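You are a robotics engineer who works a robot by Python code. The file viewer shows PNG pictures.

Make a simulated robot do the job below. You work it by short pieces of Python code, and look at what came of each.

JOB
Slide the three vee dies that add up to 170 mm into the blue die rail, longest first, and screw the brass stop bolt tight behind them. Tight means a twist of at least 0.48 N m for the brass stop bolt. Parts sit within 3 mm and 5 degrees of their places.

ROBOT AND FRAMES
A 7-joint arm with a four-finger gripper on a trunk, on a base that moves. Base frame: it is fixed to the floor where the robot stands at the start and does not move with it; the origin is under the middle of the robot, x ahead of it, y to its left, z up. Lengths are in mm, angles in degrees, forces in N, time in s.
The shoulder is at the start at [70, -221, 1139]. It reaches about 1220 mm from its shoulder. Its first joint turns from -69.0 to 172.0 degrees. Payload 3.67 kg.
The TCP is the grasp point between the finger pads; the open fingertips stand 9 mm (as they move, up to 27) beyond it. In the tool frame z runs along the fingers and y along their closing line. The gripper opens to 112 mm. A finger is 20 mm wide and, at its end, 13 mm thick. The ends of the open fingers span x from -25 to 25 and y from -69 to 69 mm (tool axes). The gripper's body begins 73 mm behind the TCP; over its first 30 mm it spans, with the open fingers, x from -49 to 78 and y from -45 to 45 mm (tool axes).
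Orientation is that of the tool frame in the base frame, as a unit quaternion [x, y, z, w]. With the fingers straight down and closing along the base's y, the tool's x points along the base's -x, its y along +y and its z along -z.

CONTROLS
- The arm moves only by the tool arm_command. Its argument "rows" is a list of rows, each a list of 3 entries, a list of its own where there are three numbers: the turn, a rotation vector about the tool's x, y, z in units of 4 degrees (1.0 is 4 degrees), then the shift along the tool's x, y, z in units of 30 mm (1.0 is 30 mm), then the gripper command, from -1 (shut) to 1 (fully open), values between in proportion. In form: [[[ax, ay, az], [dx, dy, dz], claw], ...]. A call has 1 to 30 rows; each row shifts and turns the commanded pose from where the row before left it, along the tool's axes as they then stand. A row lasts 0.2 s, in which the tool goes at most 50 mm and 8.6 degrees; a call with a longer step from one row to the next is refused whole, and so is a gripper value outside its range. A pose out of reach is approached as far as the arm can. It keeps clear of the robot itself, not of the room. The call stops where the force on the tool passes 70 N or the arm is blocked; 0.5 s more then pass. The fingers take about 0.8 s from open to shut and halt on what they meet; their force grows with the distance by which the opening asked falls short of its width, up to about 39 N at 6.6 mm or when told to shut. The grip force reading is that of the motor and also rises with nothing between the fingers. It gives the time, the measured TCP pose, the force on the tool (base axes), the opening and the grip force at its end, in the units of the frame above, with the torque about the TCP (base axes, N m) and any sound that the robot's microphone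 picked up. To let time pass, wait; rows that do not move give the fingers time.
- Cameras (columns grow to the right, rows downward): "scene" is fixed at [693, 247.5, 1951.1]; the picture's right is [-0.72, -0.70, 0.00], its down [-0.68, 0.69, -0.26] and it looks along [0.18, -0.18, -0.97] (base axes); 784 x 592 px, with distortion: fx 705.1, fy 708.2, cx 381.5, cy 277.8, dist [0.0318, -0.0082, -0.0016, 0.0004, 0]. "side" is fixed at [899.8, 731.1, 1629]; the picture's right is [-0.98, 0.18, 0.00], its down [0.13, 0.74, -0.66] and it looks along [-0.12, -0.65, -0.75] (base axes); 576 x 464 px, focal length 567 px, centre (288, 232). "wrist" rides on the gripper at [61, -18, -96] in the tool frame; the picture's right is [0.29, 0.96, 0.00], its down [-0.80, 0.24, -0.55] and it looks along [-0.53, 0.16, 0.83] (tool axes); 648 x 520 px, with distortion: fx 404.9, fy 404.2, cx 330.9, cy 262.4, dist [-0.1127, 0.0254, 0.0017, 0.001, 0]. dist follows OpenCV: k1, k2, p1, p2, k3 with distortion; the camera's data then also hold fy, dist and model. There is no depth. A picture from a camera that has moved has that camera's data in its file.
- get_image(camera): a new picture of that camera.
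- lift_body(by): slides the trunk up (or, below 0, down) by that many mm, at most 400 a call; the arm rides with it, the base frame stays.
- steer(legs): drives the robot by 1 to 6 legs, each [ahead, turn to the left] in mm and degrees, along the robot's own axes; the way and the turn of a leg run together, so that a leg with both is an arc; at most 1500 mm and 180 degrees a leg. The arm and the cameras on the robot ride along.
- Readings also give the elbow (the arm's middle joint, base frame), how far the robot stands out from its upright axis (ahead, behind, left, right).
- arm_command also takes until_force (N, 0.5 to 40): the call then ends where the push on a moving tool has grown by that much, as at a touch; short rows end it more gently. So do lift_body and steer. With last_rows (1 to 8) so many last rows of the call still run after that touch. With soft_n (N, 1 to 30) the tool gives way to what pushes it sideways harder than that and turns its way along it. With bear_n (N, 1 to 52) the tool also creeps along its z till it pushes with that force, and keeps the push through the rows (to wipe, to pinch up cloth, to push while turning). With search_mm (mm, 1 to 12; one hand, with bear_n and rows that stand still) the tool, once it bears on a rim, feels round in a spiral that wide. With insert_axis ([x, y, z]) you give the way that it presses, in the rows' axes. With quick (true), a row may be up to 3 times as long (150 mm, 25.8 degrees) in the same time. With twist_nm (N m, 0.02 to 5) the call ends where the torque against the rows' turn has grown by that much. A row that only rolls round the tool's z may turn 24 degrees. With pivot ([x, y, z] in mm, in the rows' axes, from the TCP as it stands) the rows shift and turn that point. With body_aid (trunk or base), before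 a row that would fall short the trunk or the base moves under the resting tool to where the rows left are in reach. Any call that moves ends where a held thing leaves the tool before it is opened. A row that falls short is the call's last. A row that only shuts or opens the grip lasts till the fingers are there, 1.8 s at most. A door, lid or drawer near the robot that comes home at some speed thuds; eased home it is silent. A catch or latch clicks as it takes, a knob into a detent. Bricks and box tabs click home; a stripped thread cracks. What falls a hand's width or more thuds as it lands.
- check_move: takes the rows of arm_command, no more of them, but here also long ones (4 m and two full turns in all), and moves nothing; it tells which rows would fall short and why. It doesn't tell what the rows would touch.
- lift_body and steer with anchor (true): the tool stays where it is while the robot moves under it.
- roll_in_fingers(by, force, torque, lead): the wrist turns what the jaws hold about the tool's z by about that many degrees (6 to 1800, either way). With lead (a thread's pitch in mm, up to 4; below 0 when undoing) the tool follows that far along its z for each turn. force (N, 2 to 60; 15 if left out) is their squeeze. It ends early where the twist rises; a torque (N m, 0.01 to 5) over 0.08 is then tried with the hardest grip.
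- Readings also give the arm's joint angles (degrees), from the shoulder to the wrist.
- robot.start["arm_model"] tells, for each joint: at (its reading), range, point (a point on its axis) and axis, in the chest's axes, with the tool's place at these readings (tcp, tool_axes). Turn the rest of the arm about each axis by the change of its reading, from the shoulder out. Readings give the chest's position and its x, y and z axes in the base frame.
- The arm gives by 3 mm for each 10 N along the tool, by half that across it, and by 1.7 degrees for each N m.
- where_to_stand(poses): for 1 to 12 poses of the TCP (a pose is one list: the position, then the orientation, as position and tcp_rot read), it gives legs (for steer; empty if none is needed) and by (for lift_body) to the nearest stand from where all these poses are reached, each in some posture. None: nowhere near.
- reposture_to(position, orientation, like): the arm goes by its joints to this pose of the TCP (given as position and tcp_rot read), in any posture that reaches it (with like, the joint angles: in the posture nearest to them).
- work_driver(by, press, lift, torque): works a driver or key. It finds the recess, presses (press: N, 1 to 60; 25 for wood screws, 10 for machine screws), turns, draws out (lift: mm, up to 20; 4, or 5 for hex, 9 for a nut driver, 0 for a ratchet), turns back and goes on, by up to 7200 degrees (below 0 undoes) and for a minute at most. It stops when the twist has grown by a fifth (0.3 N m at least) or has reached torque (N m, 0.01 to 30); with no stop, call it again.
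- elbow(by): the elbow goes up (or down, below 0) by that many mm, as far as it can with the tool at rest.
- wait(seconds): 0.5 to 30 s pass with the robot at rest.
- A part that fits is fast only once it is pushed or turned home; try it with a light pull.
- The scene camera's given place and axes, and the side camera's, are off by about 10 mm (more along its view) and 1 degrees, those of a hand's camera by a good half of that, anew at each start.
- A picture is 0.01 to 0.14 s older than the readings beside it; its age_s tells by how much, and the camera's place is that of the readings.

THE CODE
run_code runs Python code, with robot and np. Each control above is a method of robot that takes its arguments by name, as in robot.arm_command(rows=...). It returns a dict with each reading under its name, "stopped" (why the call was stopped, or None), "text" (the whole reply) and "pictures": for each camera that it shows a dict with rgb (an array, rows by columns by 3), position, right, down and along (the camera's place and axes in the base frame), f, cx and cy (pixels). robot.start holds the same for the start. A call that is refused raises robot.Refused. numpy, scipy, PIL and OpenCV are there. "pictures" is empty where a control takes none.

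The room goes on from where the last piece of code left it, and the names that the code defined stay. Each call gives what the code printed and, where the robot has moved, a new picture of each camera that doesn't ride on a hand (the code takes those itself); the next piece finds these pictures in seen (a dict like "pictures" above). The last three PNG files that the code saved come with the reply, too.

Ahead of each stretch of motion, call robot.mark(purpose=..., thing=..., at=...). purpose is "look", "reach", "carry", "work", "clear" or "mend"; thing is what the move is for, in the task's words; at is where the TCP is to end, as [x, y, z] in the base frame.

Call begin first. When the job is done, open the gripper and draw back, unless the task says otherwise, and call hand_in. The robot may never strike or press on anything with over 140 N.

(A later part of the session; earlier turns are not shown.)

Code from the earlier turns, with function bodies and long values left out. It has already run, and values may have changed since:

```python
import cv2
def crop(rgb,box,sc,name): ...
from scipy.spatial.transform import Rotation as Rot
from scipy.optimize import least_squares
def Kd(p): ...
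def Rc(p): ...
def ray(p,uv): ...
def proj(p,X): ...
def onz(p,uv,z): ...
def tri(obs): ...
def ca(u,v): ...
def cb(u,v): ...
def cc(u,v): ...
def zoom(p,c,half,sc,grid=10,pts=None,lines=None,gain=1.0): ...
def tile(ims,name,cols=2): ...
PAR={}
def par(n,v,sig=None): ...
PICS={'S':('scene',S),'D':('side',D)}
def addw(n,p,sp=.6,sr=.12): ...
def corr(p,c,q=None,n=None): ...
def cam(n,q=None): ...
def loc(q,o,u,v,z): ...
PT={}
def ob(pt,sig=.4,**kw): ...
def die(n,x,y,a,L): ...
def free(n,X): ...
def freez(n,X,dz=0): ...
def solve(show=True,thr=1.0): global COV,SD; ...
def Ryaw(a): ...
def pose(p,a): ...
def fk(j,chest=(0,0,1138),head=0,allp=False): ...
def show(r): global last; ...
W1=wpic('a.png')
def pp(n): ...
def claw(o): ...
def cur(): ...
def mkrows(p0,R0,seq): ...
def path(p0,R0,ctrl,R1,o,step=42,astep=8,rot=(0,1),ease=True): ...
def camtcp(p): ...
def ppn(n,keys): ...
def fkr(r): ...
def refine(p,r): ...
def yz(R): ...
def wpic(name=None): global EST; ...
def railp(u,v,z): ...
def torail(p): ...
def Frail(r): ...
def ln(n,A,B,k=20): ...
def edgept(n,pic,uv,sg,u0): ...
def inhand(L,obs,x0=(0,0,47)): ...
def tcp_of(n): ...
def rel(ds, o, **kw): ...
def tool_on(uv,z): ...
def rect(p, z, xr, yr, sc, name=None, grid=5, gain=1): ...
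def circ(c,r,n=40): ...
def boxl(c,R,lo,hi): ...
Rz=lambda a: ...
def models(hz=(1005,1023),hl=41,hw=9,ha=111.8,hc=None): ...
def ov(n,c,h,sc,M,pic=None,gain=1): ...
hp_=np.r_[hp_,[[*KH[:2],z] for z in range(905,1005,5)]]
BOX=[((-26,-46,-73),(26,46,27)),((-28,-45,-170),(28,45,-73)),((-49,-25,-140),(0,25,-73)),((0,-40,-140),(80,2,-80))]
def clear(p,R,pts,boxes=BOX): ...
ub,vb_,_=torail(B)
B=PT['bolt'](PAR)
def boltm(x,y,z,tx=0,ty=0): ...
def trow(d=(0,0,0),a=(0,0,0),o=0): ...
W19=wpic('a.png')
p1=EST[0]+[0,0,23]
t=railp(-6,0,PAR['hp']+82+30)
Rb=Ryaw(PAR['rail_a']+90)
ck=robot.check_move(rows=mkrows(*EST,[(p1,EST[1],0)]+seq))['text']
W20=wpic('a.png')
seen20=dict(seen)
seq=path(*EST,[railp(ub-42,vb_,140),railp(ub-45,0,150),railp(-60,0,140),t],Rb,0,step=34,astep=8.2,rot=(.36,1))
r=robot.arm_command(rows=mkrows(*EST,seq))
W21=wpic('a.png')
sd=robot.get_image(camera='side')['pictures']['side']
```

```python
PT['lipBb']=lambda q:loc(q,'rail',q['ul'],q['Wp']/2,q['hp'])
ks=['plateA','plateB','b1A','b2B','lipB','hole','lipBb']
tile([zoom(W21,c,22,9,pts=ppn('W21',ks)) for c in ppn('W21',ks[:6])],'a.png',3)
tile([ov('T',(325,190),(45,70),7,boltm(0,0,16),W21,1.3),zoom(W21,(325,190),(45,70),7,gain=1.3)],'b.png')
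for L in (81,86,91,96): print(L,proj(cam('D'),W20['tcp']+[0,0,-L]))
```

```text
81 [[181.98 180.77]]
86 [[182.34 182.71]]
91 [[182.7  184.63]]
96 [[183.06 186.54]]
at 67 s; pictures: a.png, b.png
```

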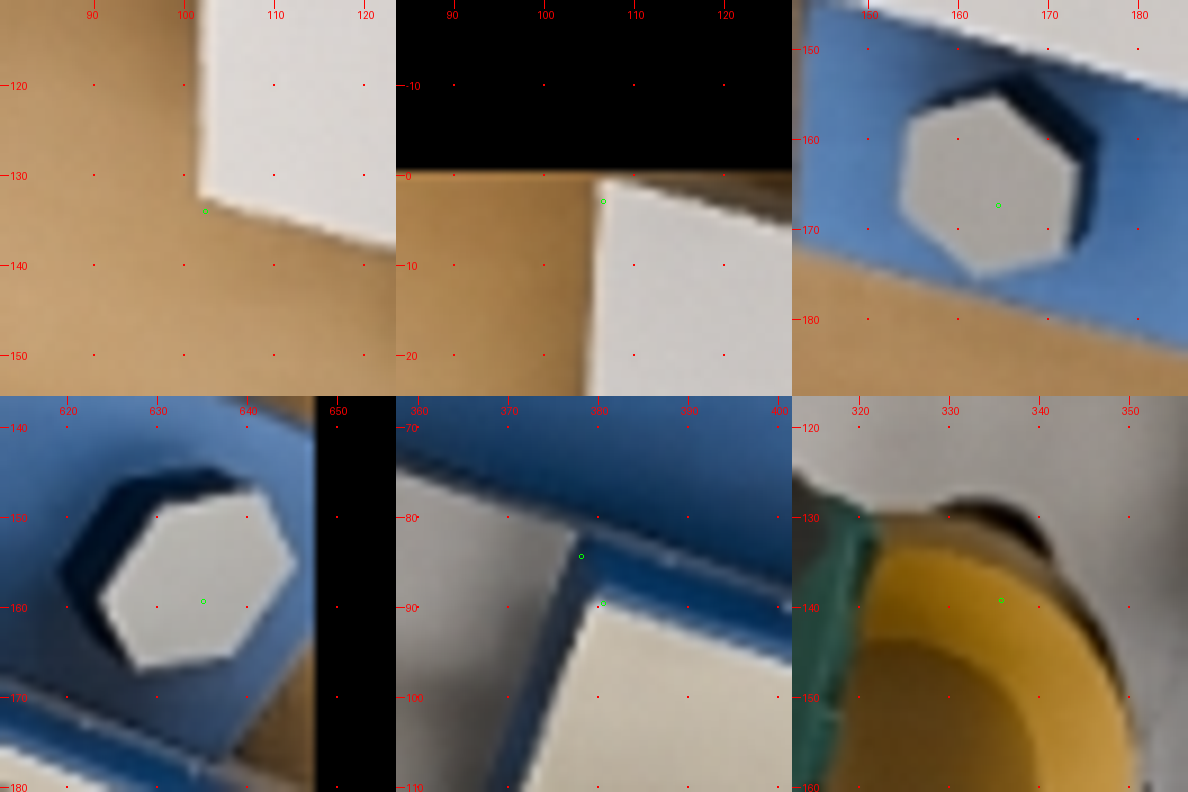

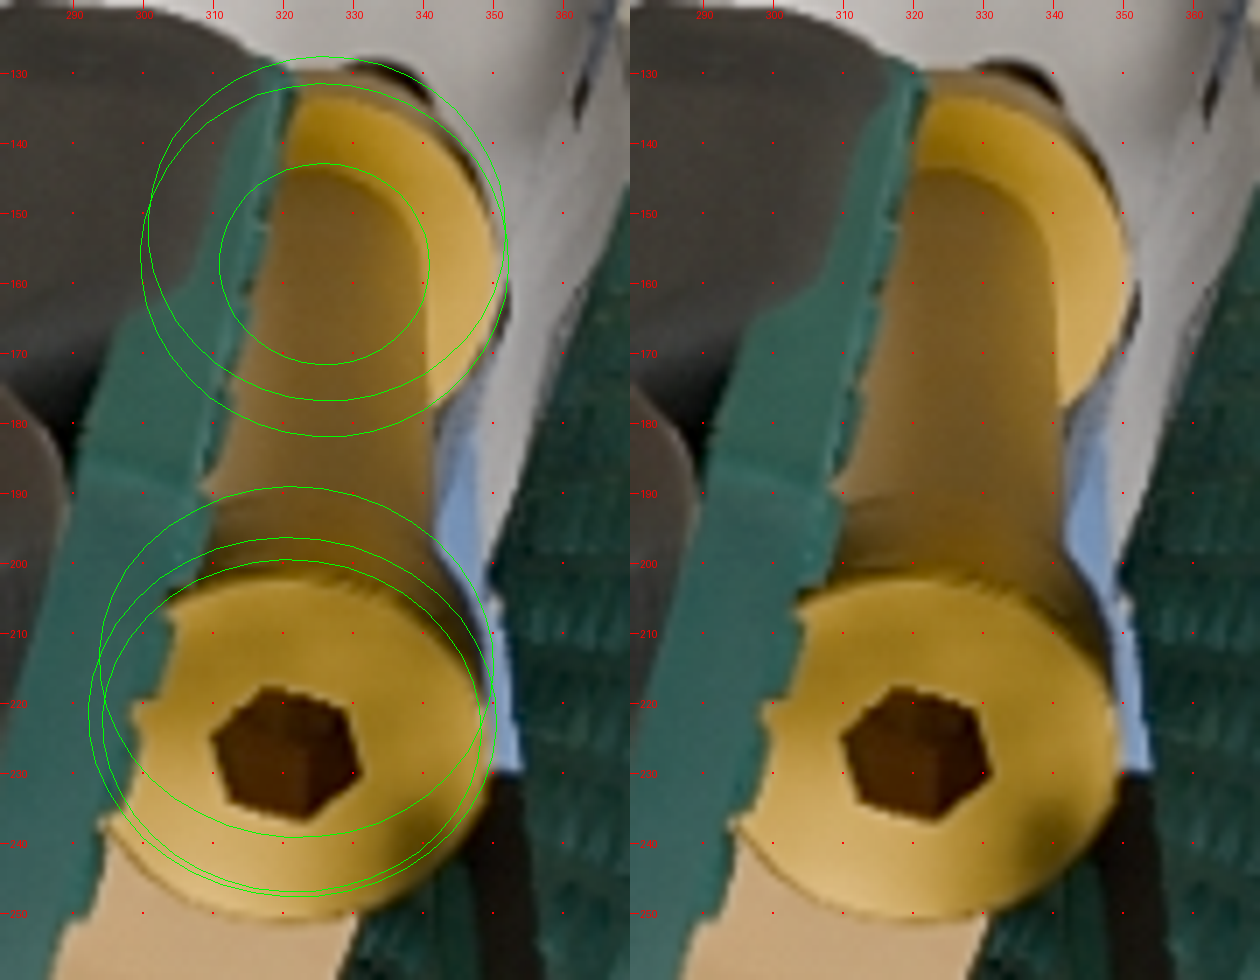

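```python
for k,v in dict(plateA=(101.4,132.6),plateB=(105.8,.4),b1A=(163.4,165.2),b2B=(634.4,156.8),lipBb=(377.7,81.6)).items(): ob(k,W21=v,sig=.5)
ob('hole',W21=(333.7,136.3),sig=.8)
solve(False)
T,R=tcp_of('W21');H=PT['hole'](PAR);print(torail(T),yz(R),'hole in tool',R.T@(H-T),H)
print(ppn('W21',['hole']),tool_on((333.7,136.3),(R.T@(H-T))[2]))
for z in (14,15,16): print(tool_on((320.5,227.2),z),tool_on((325.3,158.2),z+60))
print({k:round(PAR[k],2) for k in PAR if k.startswith('wr')})
```

```text
rms px 0.3
   d25pp D [ 0.96 -0.76]
   fa T [-0.38 -1.04]
   fd2 T [ 0.81 -1.15]
   hole W4 [-0.46  1.33]
   lipAb W4 [ 0.24 -1.1 ]
   hole W21 [1.02 0.59]
[ -3.32   0.41 122.32] (-158.16, array([ 0.15, -0.29])) hole in tool [ -0.35   3.95 110.93] [767.62 119.54 862.06]
[[334.72 136.89]] [ -0.22   3.36 110.93]
[-0.06 -0.14 14.  ] [ 0.23 -0.26 74.  ]
[-0.61 -0.02 15.  ] [-0.12 -0.18 75.  ]
[-1.15  0.1  16.  ] [-0.47 -0.1  76.  ]
{'wr_t0': 3.89, 'wr_r0': -0.41, 'wr_t1': 1.35, 'wr_r1': -0.33, 'wr_t2': 4.64, 'wr_r2': -0.7}
at 67 s; pictures: none, as the robot has not moved
```

```python
E=(T,Rot.from_matrix(R));t=railp(-.4,0,PAR['hp']+92.5)
seq=path(*E,[t],Rb,0,step=7,ease=False)
r=robot.arm_command(rows=mkrows(*E,seq),until_force=4);show(r);print(r['joint angles'])
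W22=wpic('a.png');addw('W22',W22,.45);print(torail(EST[0]))
ks=['plateA','plateB','b1A','lipBb','lipB','hole']
tile([zoom(W22,c,22,9,pts=ppn('W22',ks)) for c in ppn('W22',ks[:6])],'b.png',3)
```

```text
t 67.7 stop: None | p [768.4, 117.7, 955.0] yaw -158.32 z [-0.11 -0.02] F [0.1, -0.2, -0.4] T [-0.01, 0.03, -0.03] open 15.6 gf 38.8 {"joints allow a turn about the tool's z of": [150.0, -240.0]}
[156.3, 12.5, -11.5, 128.0, -14.5, -27.0, 15.5]
  est [768.05 117.29 955.23] (-158.25, array([-0.25, -0.03]))
[ -2.25   0.44 104.54]
at 68 s; pictures: scene, side, a.png, b.png
```

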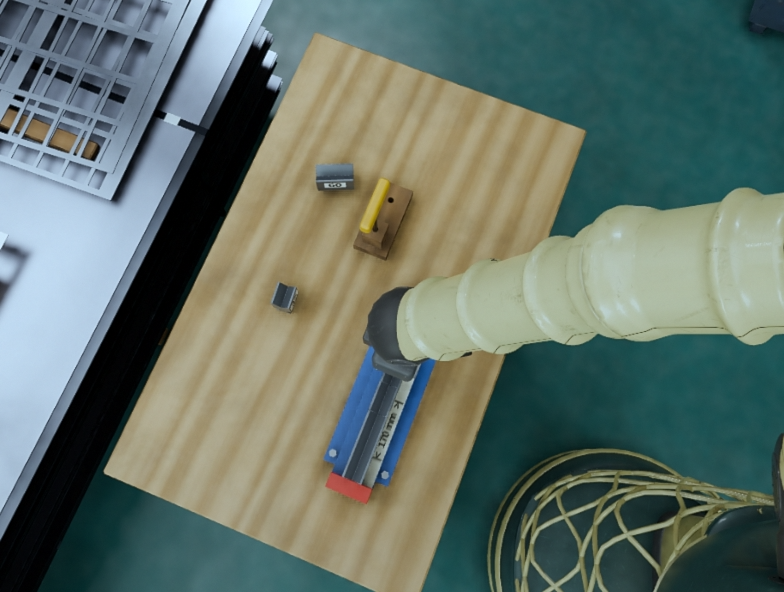

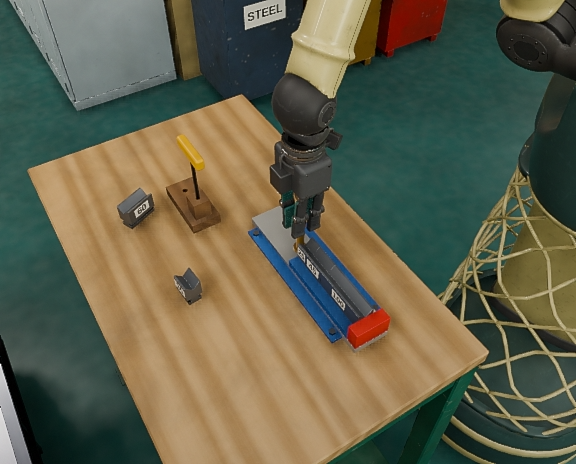

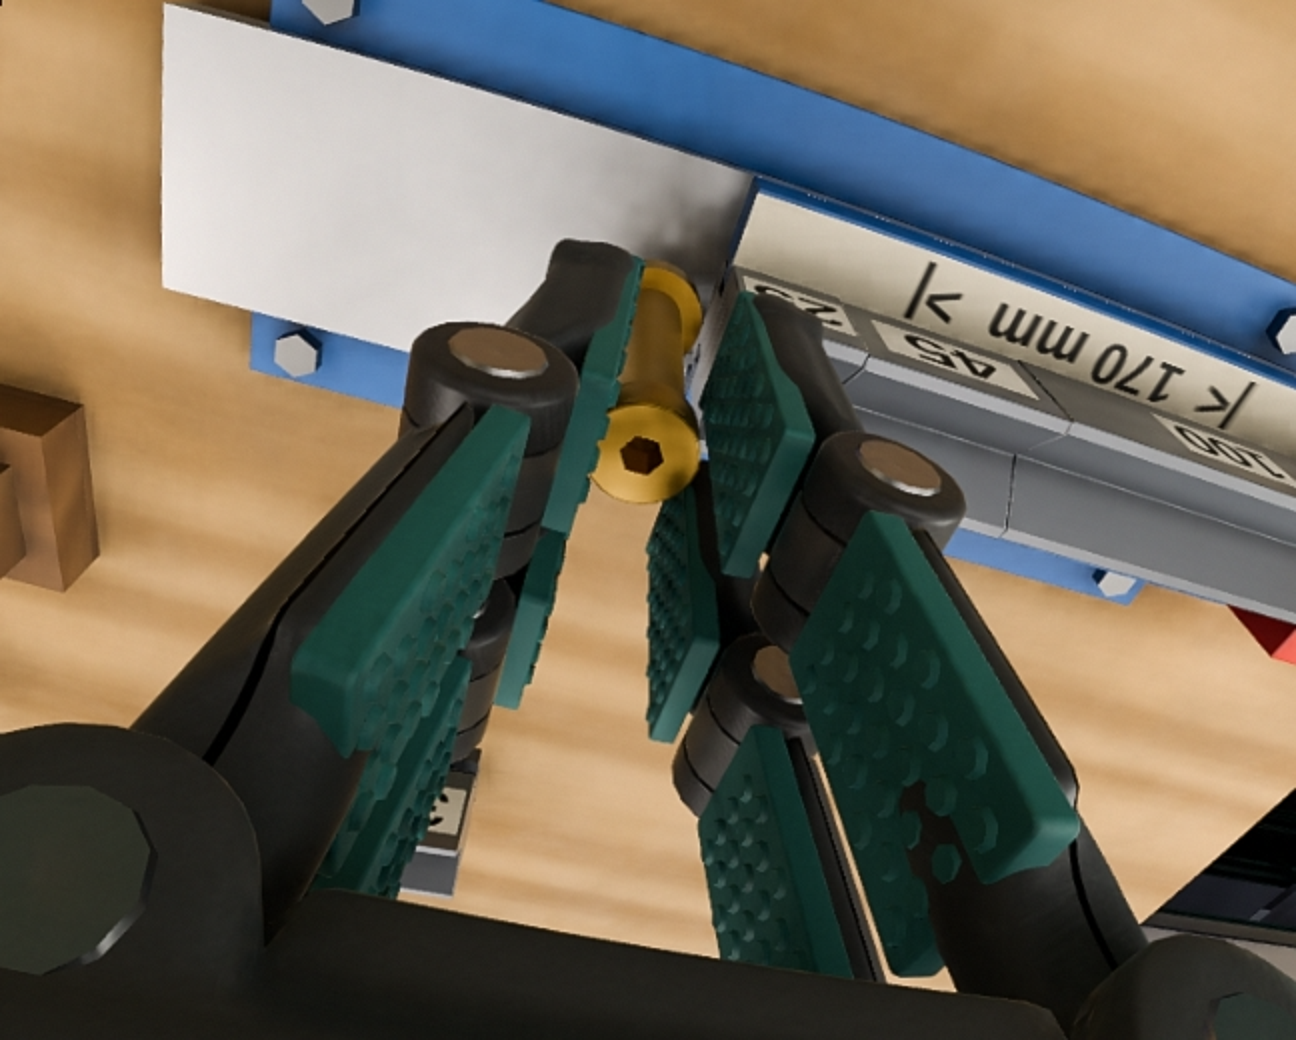

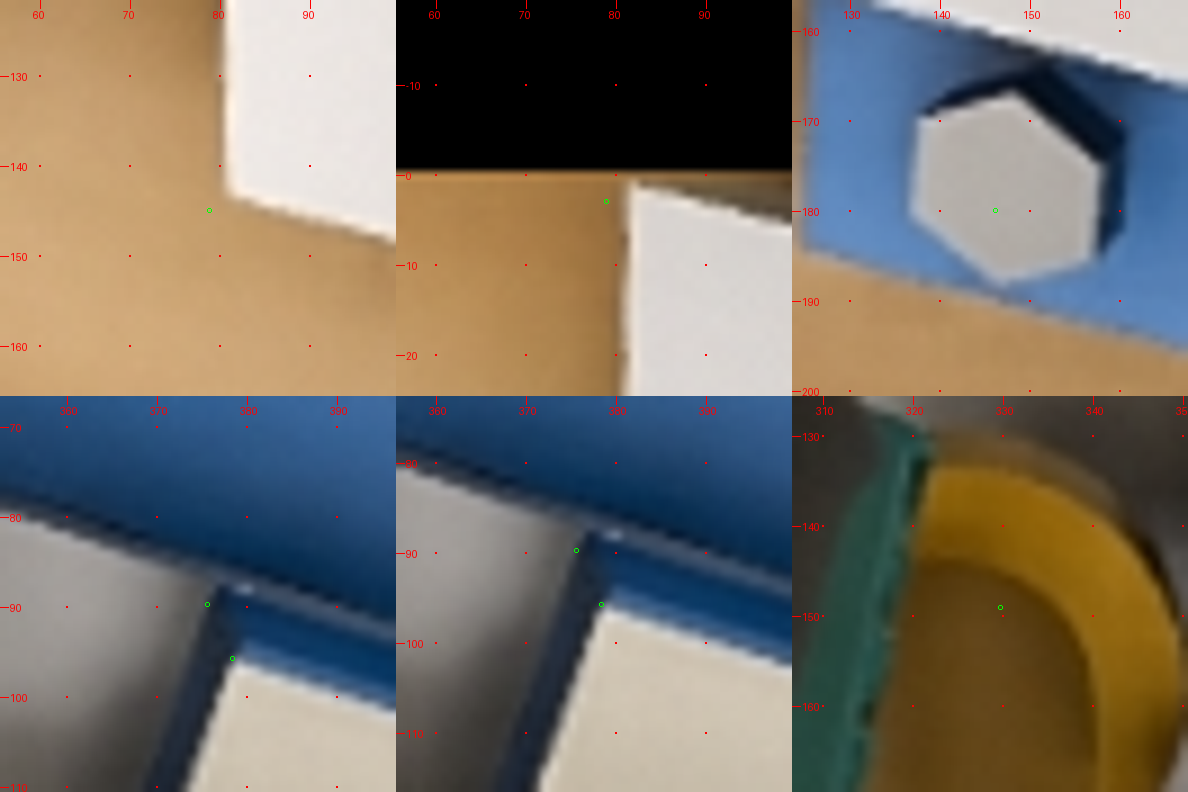

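```python
for k,v in dict(plateA=(80.6,143.2),plateB=(81.3,.9),b1A=(147.4,177.4),lipBb=(376.8,87.2)).items(): ob(k,W22=v,sig=.5)
solve(False)
T,R=tcp_of('W22');H=PT['hole'](PAR);print(torail(T),yz(R),'hole in tool',R.T@(H-T),H)
def track(p,ref='W22',keys=('plateA','b1A','lipBb')):
    # hole in the tool frame, from features tracked against a fitted picture
    a=cv2.cvtColor(PICS[ref][1]['rgb'],cv2.COLOR_RGB2GRAY);b=cv2.cvtColor(p['rgb'],cv2.COLOR_RGB2GRAY)
    X=np.array([PT[k](PAR) for k in keys]);u0=proj(cam(ref),X).astype(np.float32)
    c=corr(p,'wr');u1=proj(c,X).astype(np.float32)
    u1,st,er=cv2.calcOpticalFlowPyrLK(a,b,u0.reshape(-1,1,2),u1.reshape(-1,1,2).copy(),winSize=(21,21),maxLevel=1,flags=cv2.OPTFLOW_USE_INITIAL_FLOW)
    def f(d):
        cc_=dict(c);cc_['position']=c['position']+d;return np.r_[(proj(cc_,X)-u1[:,0]).ravel()/.3,d/1.]
    o=least_squares(f,np.zeros(3));ct=cam('T');R=Rc(c).T@Rc(ct);T=c['position']+o.x-R@ct['position']
    h=R.T@(PT['hole'](PAR)-T);print('  tcp rail',torail(T),'hole in tool',h,'res',o.fun[:-3]*.3);return h
track(W22);
```

```text
rms px 0.3
   d25pp D [ 0.96 -0.78]
   fa T [-0.34 -1.06]
   fd2 T [ 0.85 -1.16]
   fg2 T [0.24 0.98]
   hole W4 [-0.45  1.27]
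   lipAb W4 [ 0.24 -1.07]
   hole W21 [0.95 0.58]
[ -2.26   0.14 105.04] (-158.27, array([-0.24, -0.06])) hole in tool [-0.54  2.21 93.75] [767.52 119.49 861.8 ]
  tcp rail [ -2.39   0.01 105.18] hole in tool [-0.57  2.24 93.88] res [-0.03 -0.02 -0.02  0.01  0.01  0.04]
at 68 s; pictures: none, as the robot has not moved
```

```python
r=robot.arm_command(rows=[trow((-.4,1.9,1.2))]+[trow((0,0,1.3))]*6,until_force=4);show(r)
W23=wpic('a.png');track(W23);
```

```text
t 69.4 stop: stopped in row 6: the force on the tool changed by as much as was asked; the commanded pose now lies on the row's line, as far along as the tool got | p [768.2, 118.6, 949.6] yaw -158.32 z [-0.11 -0.02] F [0.5, -1.8, -2.4] T [-0.03, -0.05, 0.01] open 14.4 gf 38.7 {"joints allow a turn about the tool's z of": [140.0, -240.0], 'stopped in row 6': "the force on the tool changed by as much as was asked; the commanded pose now lies on the row's line, as far along as the tool got"}
  est [768.14 118.63 950.  ] (-158.35, array([-0.11, -0.02]))
  tcp rail [-0.52 -0.58 99.32] hole in tool [ 0.24  0.46 88.03] res [ 0.06  0.3   0.03  0.   -0.04 -0.25]
at 69 s; pictures: scene, side, a.png
```

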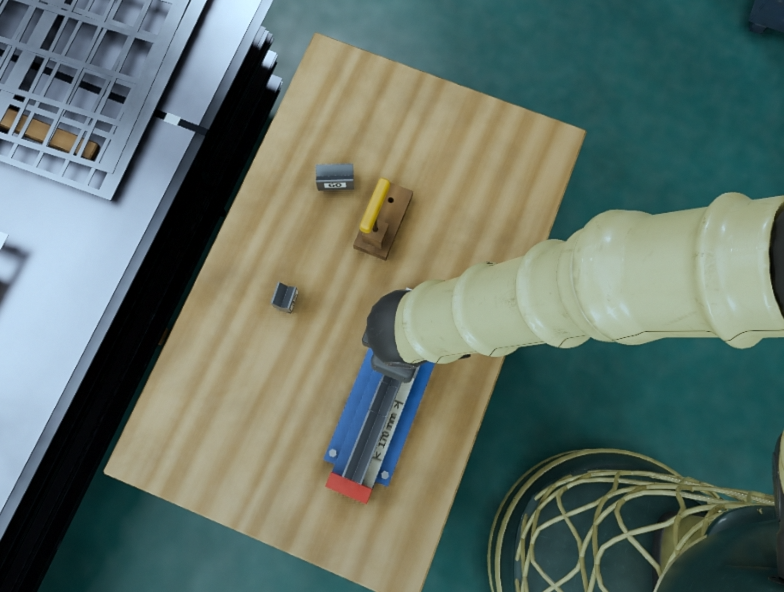

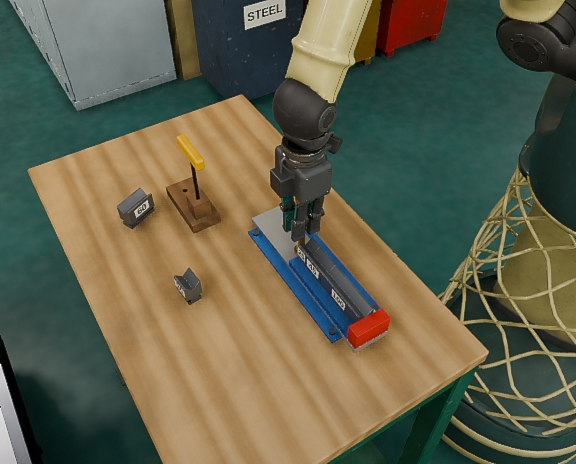

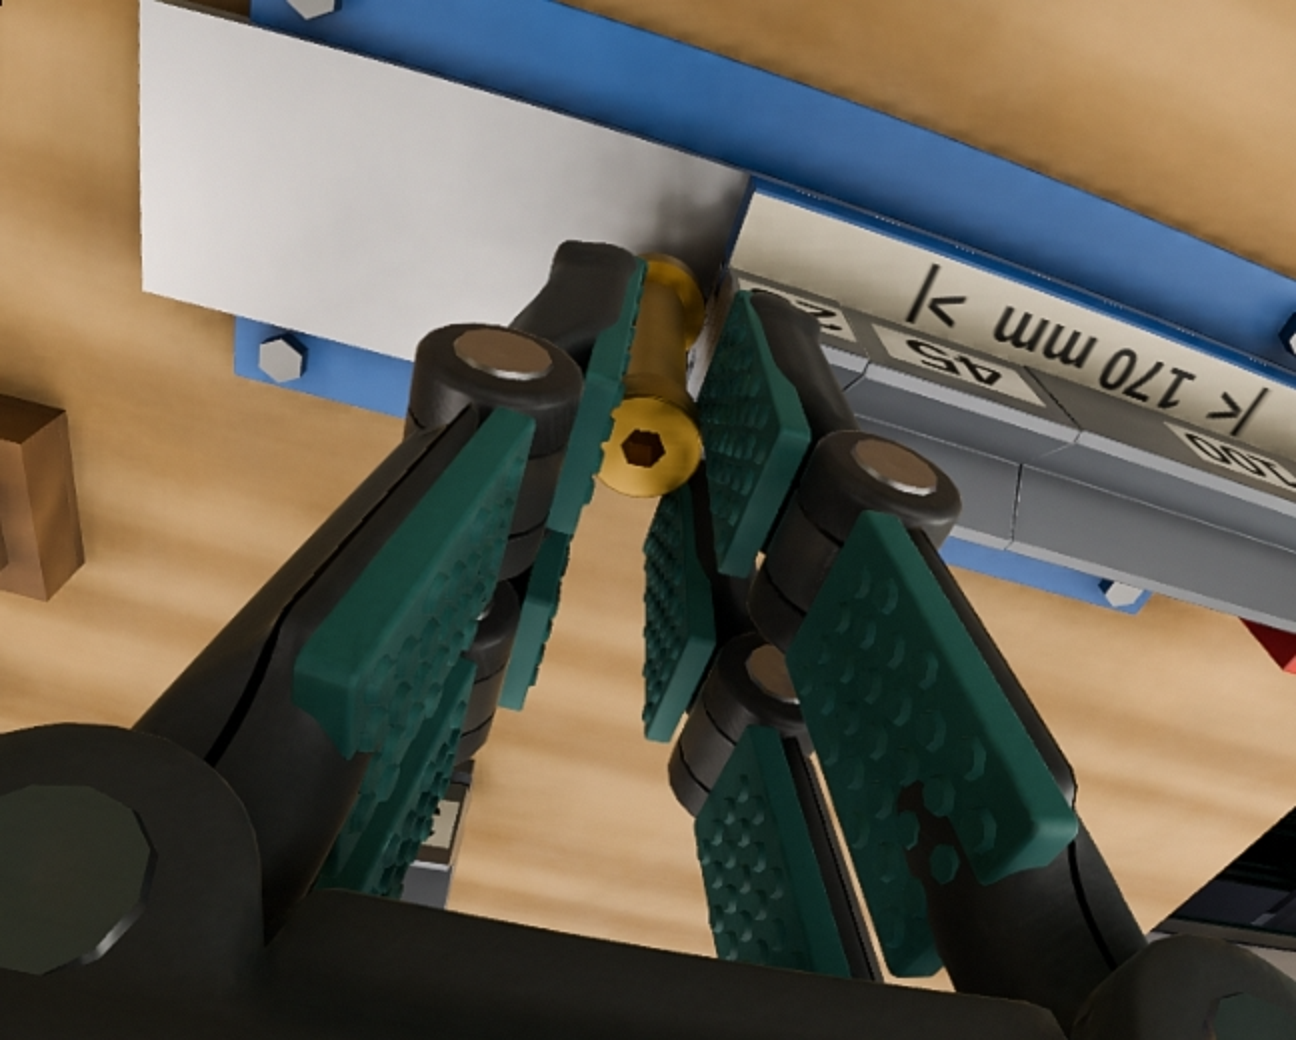

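```python
tile([zoom(W22,(325,190),(45,70),7,gain=1.5),zoom(W23,(325,190),(45,70),7,gain=1.5)],'b.png')
print(last['text'])
```

```text
clock: 69.4
position: [768.2, 118.6, 949.6]
tcp_rot: [-0.188, 0.982, 0.0, -0.001]
contact_force: [0.5, -1.8, -2.4]
wrist_torque: [-0.03, -0.05, 0.01]
opening: 14.4
gripper_force: 38.7
joint angles: [155.6, 12.4, -11.4, 127.9, -14.4, -26.3, 15.6]
elbow: [564.3, -20.7, 1586.2]
joints allow a turn about the tool's z of: [140.0, -240.0]
trunk travel left (down, up): [-588.0, 252.0]
robot x, y, heading: [108.9, 40.3, 40.1]
stands out: [612.0, 280.0, 300.0, 419.0]
chest position: [111.2, 38.7, 1140.1]
chest axes: [[0.7674, 0.6411, -0.0002], [-0.6411, 0.7674, 0.0006], [0.0005, -0.0004, 1.0]]
stopped in row 6: the force on the tool changed by as much as was asked; the commanded pose now lies on the row's line, as far along as the tool got
at 69 s; pictures: b.png
```

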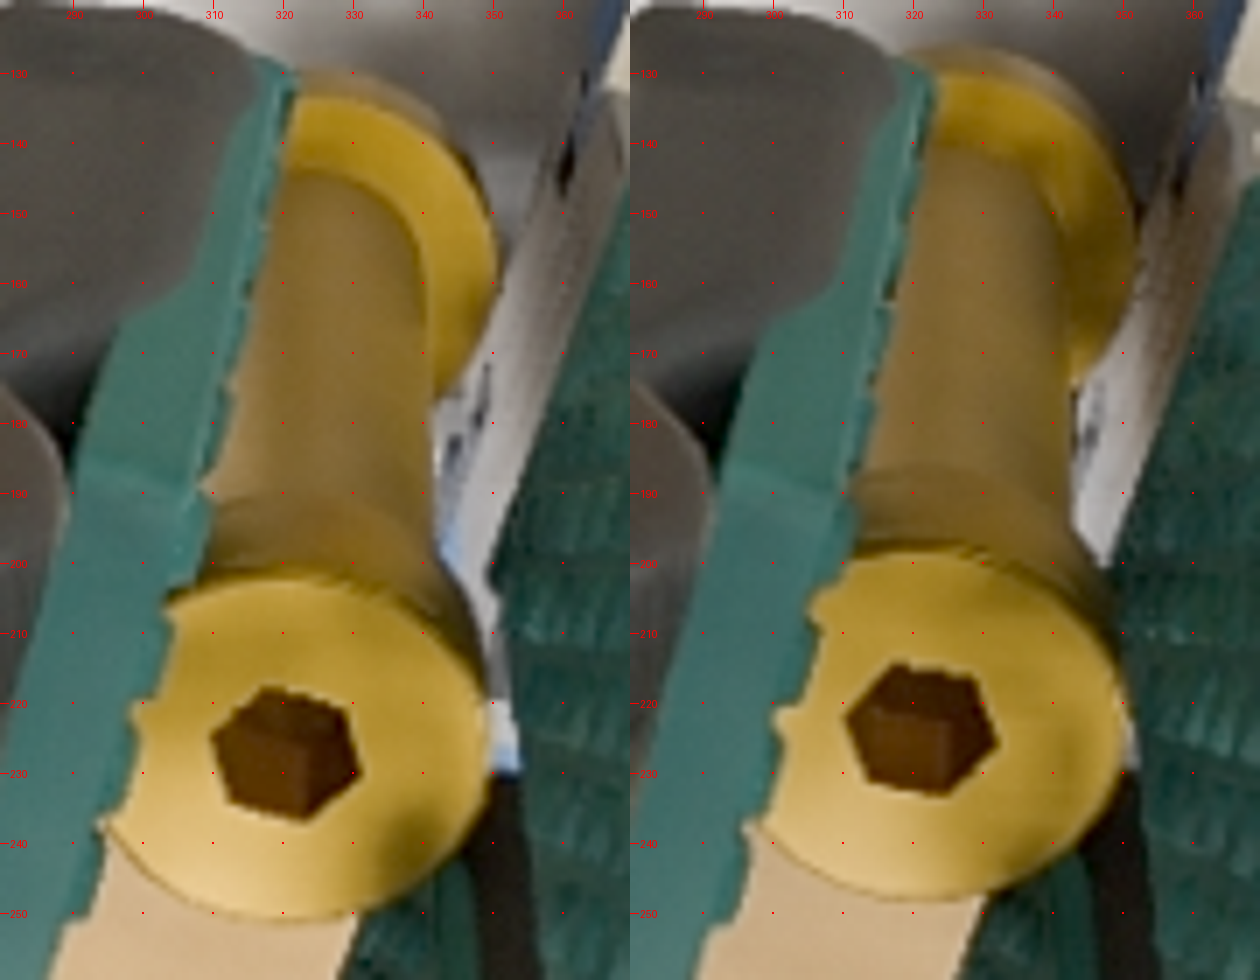

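```python
robot.mark(purpose='work',thing='brass stop bolt',at=[float(v) for v in railp(0,0,92)])
r=robot.roll_in_fingers(by=360,force=15,torque=0.62,lead=1.25);print(r['text']);show(r)
W24=wpic('a.png');print(torail(EST[0]))
tile([zoom(W23,(325,190),(45,70),7,gain=1.5),zoom(W24,(325,190),(45,70),7,gain=1.5)],'b.png')
```

```text
clock: 88.0
position: [768.9, 120.0, 947.9]
tcp_rot: [-0.184, 0.983, 0.003, -0.003]
contact_force: [-0.5, -0.2, 0.3]
mean force: [0.14, -0.53, -0.93]
wrist_torque: [-0.02, 0.03, 0.03]
opening: 21.8
gripper_force: 0.0
joint angles: [154.9, 9.6, -13.1, 127.9, -5.6, -25.8, 7.8]
elbow: [558.4, 1.6, 1585.8]
trunk travel left (down, up): [-588.0, 252.0]
robot x, y, heading: [108.9, 40.3, 40.1]
stands out: [617.0, 280.0, 300.0, 416.0]
chest position: [110.6, 38.5, 1138.2]
chest axes: [[0.7673, 0.6413, -0.0001], [-0.6413, 0.7673, 0.0008], [0.0006, -0.0005, 1.0]]
fingers rolled: 360.0
strokes: 4
t 88.0 stop: None | p [768.9, 120.0, 947.9] yaw -158.79 z [-0.4   0.27] F [-0.5, -0.2, 0.3] T [-0.02, 0.03, 0.03] open 21.8 gf 0.0 {'mean force': [0.14, -0.53, -0.93], 'fingers rolled': 360.0, 'strokes': 4}
  est [767.45 119.36 948.09] (-158.78, array([-0.48,  0.35]))
[-0.09  0.11 97.59]
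at 88 s; pictures: scene, side, a.png, b.png
```

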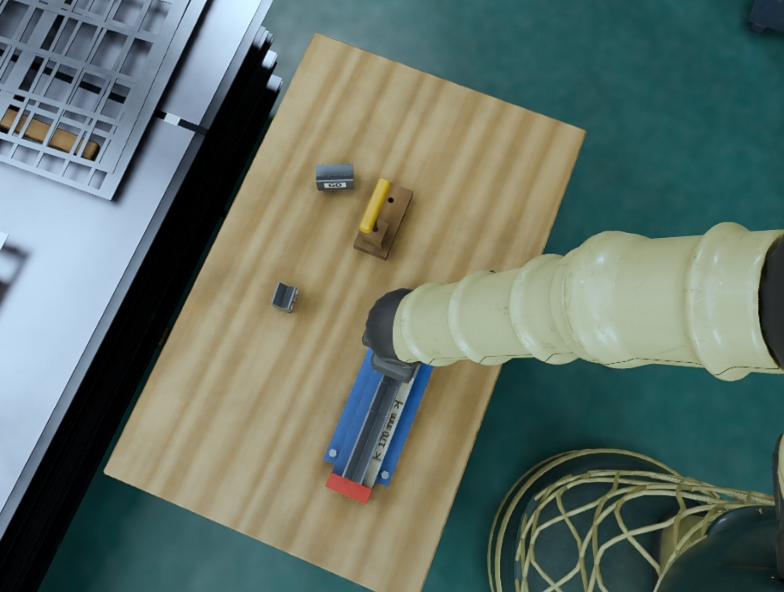

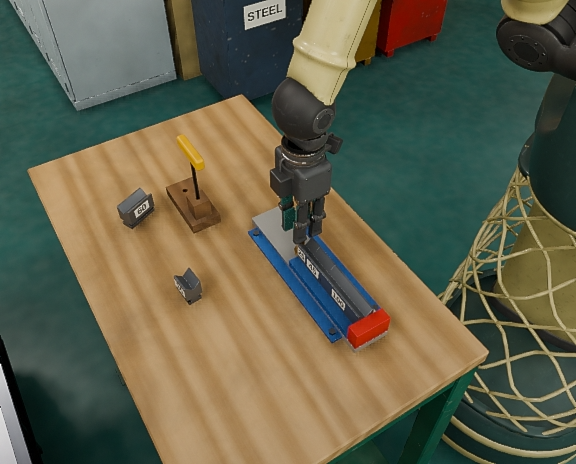

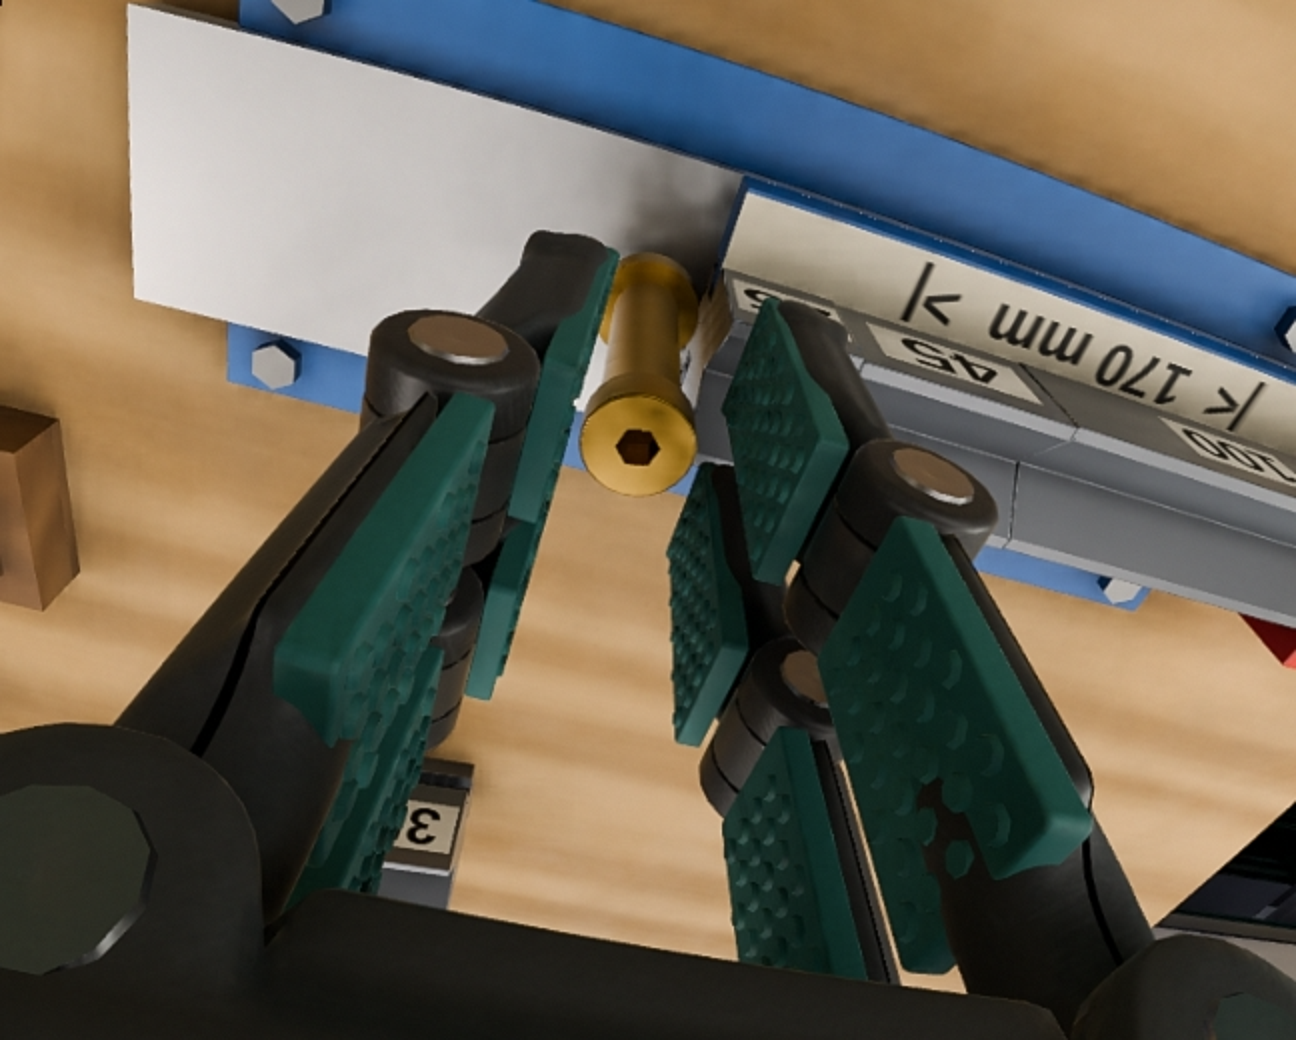

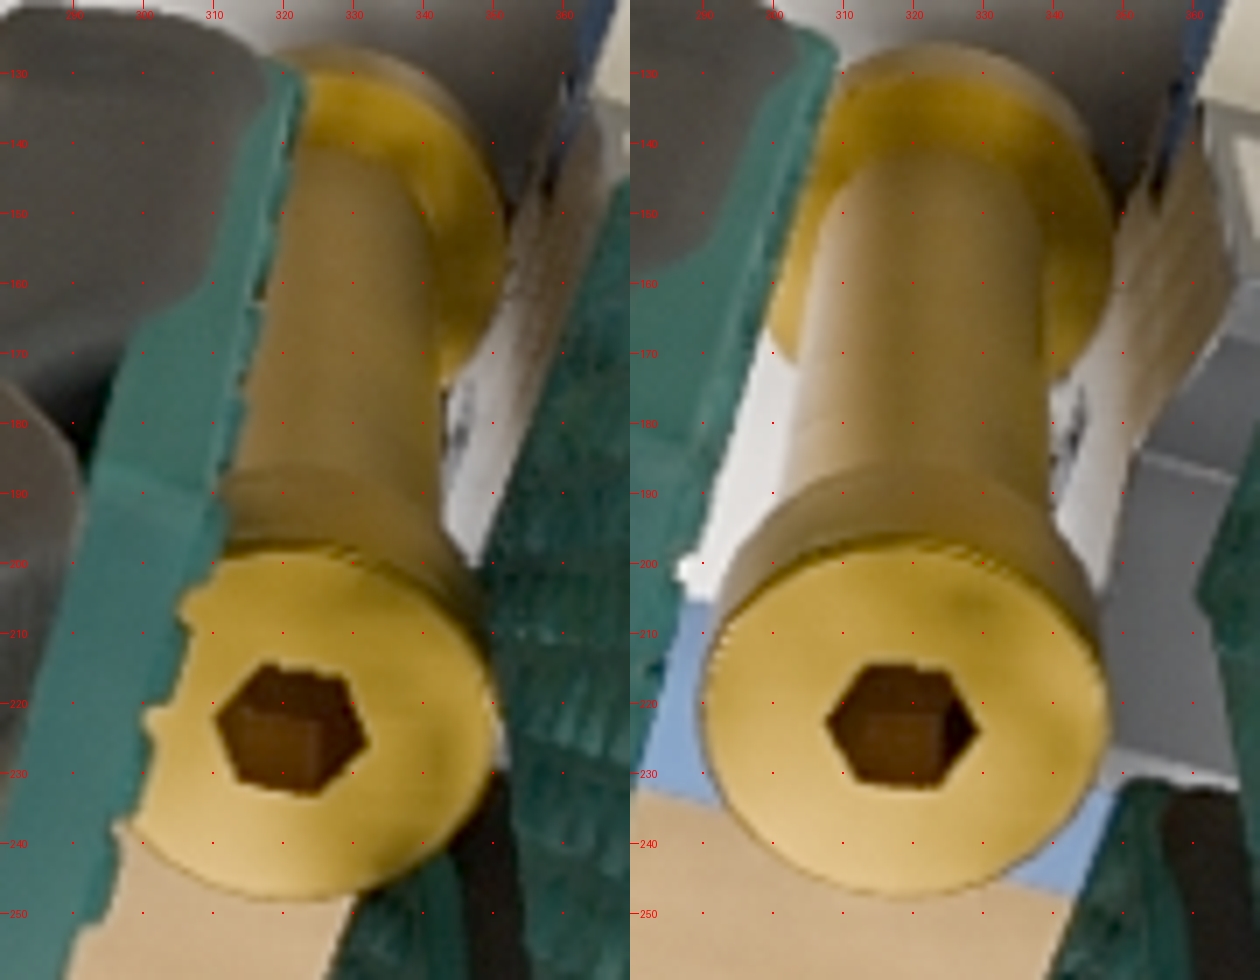

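```python
def bolth(p,uv):
    h=track(p);c=corr(p,'wr');R=Rc(c).T@Rc(cam('T'));up=R.T@[0,0,1.]
    o=least_squares(lambda x:(proj(cam('T'),h+up*x[0])[0]-uv),[70.]);print('  top over plate',o.x,o.fun);return o.x[0]
bolth(W23,(321.2,223.8));bolth(W24,(318.3,223.3));
```

```text
tcp rail [-0.52 -0.58 99.32] hole in tool [ 0.24  0.46 88.03] res [ 0.06  0.3   0.03  0.   -0.04 -0.25]
  top over plate [72.64] [2.08 0.12]
  tcp rail [ 0.01 -0.36 98.27] hole in tool [-0.25 -0.76 86.96] res [ 0.04  0.13 -0.1  -0.06  0.04 -0.03]
  top over plate [71.16] [2.71 0.13]
at 88 s; pictures: none, as the robot has not moved
```

```python
r=robot.roll_in_fingers(by=1800,force=15,torque=0.62,lead=1.3);print(r['text']);show(r)
W25=wpic('a.png');print(torail(EST[0]))
tile([zoom(W24,(325,190),(45,70),7,gain=1.5),zoom(W25,(325,190),(45,70),7,gain=1.5)],'b.png')
```

```text
clock: 150.2
position: [768.9, 118.5, 943.5]
tcp_rot: [-0.633, 0.774, 0.009, -0.003]
contact_force: [0.4, -0.4, 0.7]
mean force: [-0.6, 0.27, 0.14]
wrist_torque: [-0.04, 0.05, 0.01]
opening: 22.3
gripper_force: 0.0
joint angles: [156.3, 22.1, -6.6, 127.7, -34.2, -30.1, -23.6]
elbow: [608.5, -93.3, 1566.0]
trunk travel left (down, up): [-588.0, 252.0]
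robot x, y, heading: [108.9, 40.3, 40.1]
stands out: [621.0, 280.0, 300.0, 502.0]
chest position: [110.3, 38.7, 1138.4]
chest axes: [[0.7674, 0.6412, 0.0], [-0.6412, 0.7674, 0.0004], [0.0003, -0.0003, 1.0]]
fingers rolled: 1065.0
strokes: 11
stopped: it turns too hard, or the strokes slip, at about 0.54 N m
t 150.2 stop: it turns too hard, or the strokes slip, at about 0.54 N m | p [768.9, 118.5, 943.5] yaw -101.45 z [-0.92  0.58] F [0.4, -0.4, 0.7] T [-0.04, 0.05, 0.01] open 22.3 gf 0.0 {'mean force': [-0.6, 0.27, 0.14], 'fingers rolled': 1065.0, 'strokes': 11}
  est [767.77 118.6  942.91] (-101.44, array([-0.97,  0.43]))
[-0.92  0.09 92.41]
at 150 s; pictures: scene, side, a.png, b.png
```

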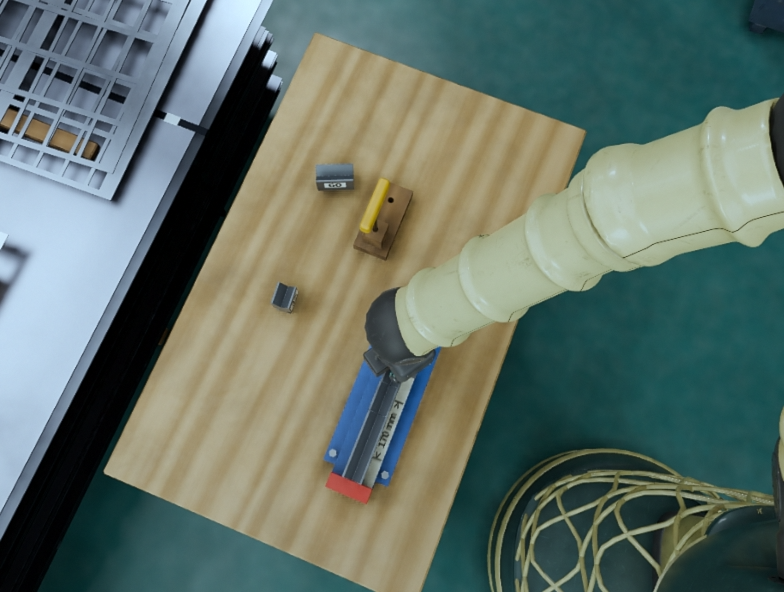

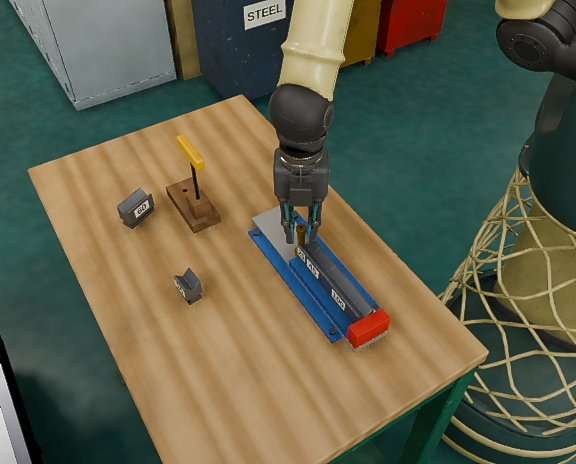

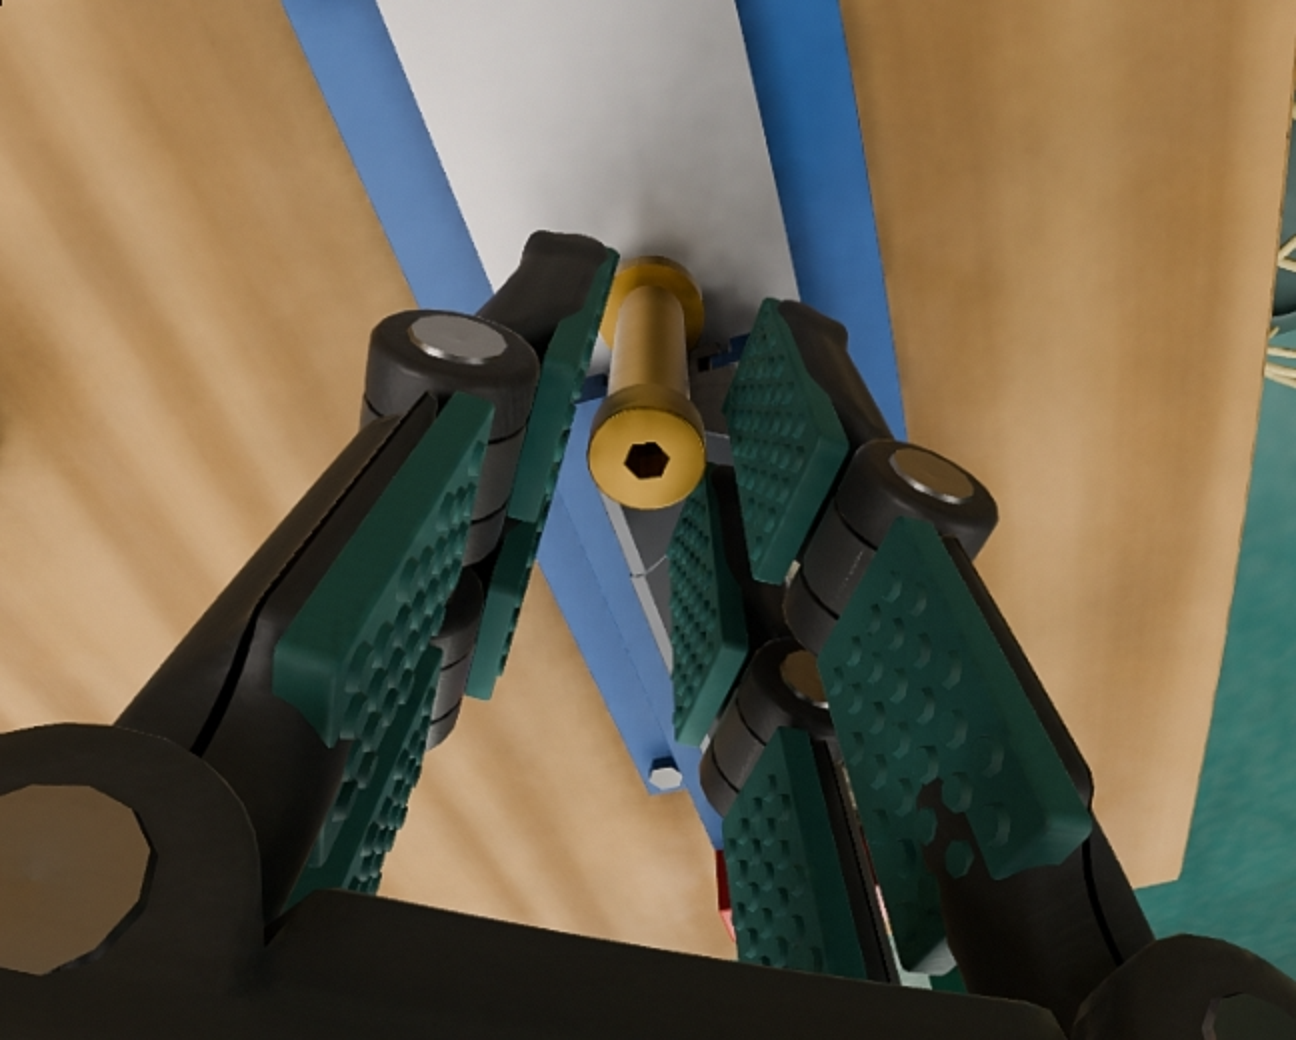

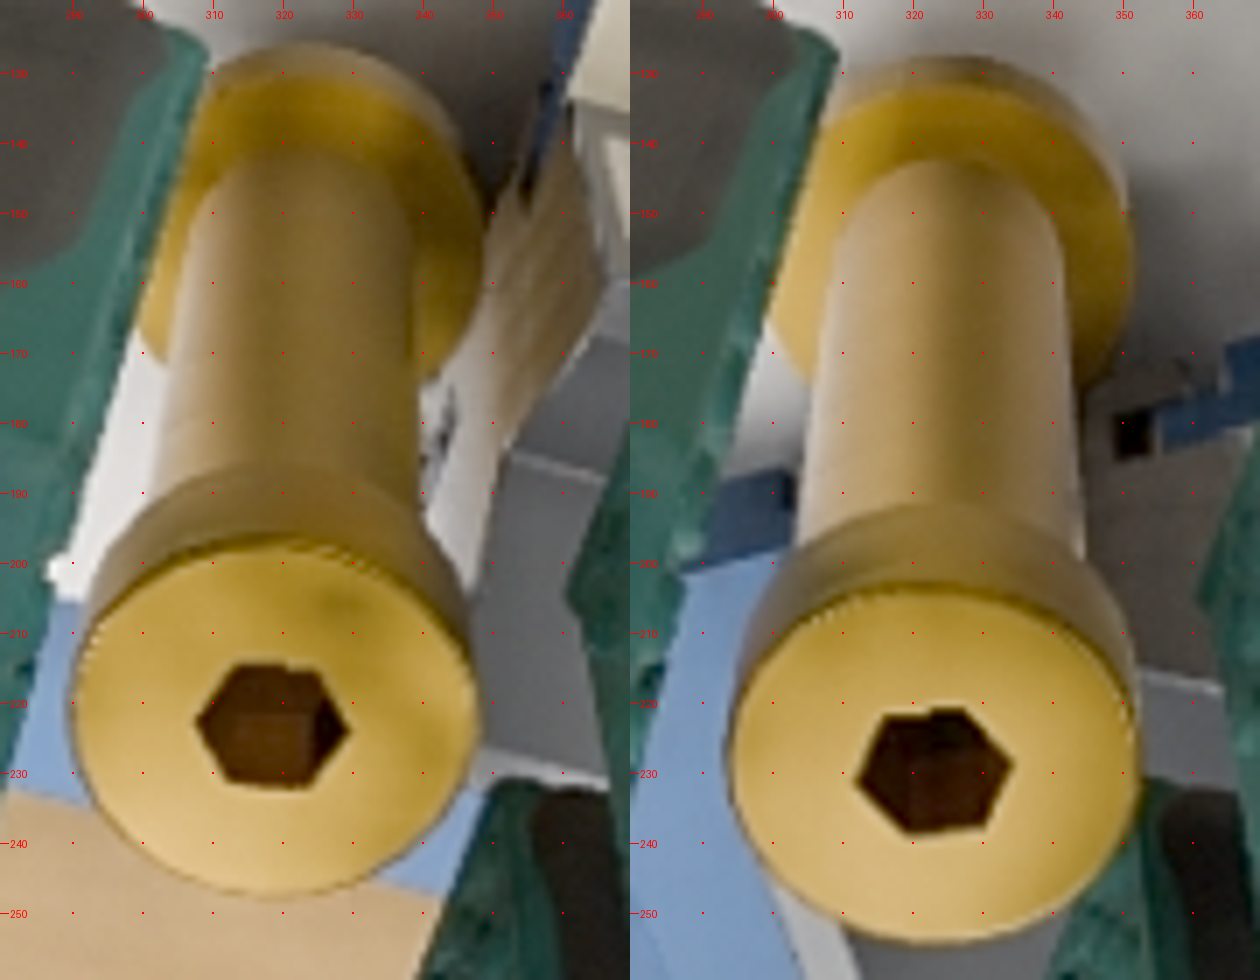

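```python
addw('W25',W25,.45);seen25=dict(seen)
L=[ln('W25',railp(-70,sg*PAR['Wp']/2,PAR['hp']),railp(11,sg*PAR['Wp']/2,PAR['hp'])) for sg in(-1,1)]
H=PT['hole'](PAR)
L+=[proj(cam('W25'),c) for c in (circ(H,11.2),circ(H+[0,0,7],11.2),circ(H+[0,0,67],8.5))]
tile([zoom(W25,(310,135),(130,135),4,lines=L)],'a.png',1)
tile([zoom(W25,(323,229),18,18,gain=1.5,grid=5),zoom(W25,ppn('W25',['b2A'])[0],18,18,pts=ppn('W25',['b2A']),grid=5)],'b.png')
tile([zoom(W1,(182,58),26,12,gain=2.2),zoom(W19,(384,20),26,12,gain=2.2)],'c.png')
print(PT['bolt'](PAR),PT['flange'](PAR),H)
print(tri([(cam('W13'),(521.3,241.5)),(cam('W8'),(29.5,132.5)),(cam('W17'),(275.2,125.5))]))
```

```text
[958.12 -65.1  937.13] [957.8  -64.8  877.43] [767.52 119.49 861.8 ]
(array([ 943.34, -100.96,  870.46]), [0.4, 0.1, 0.5])
at 150 s; pictures: a.png, b.png, c.png
```

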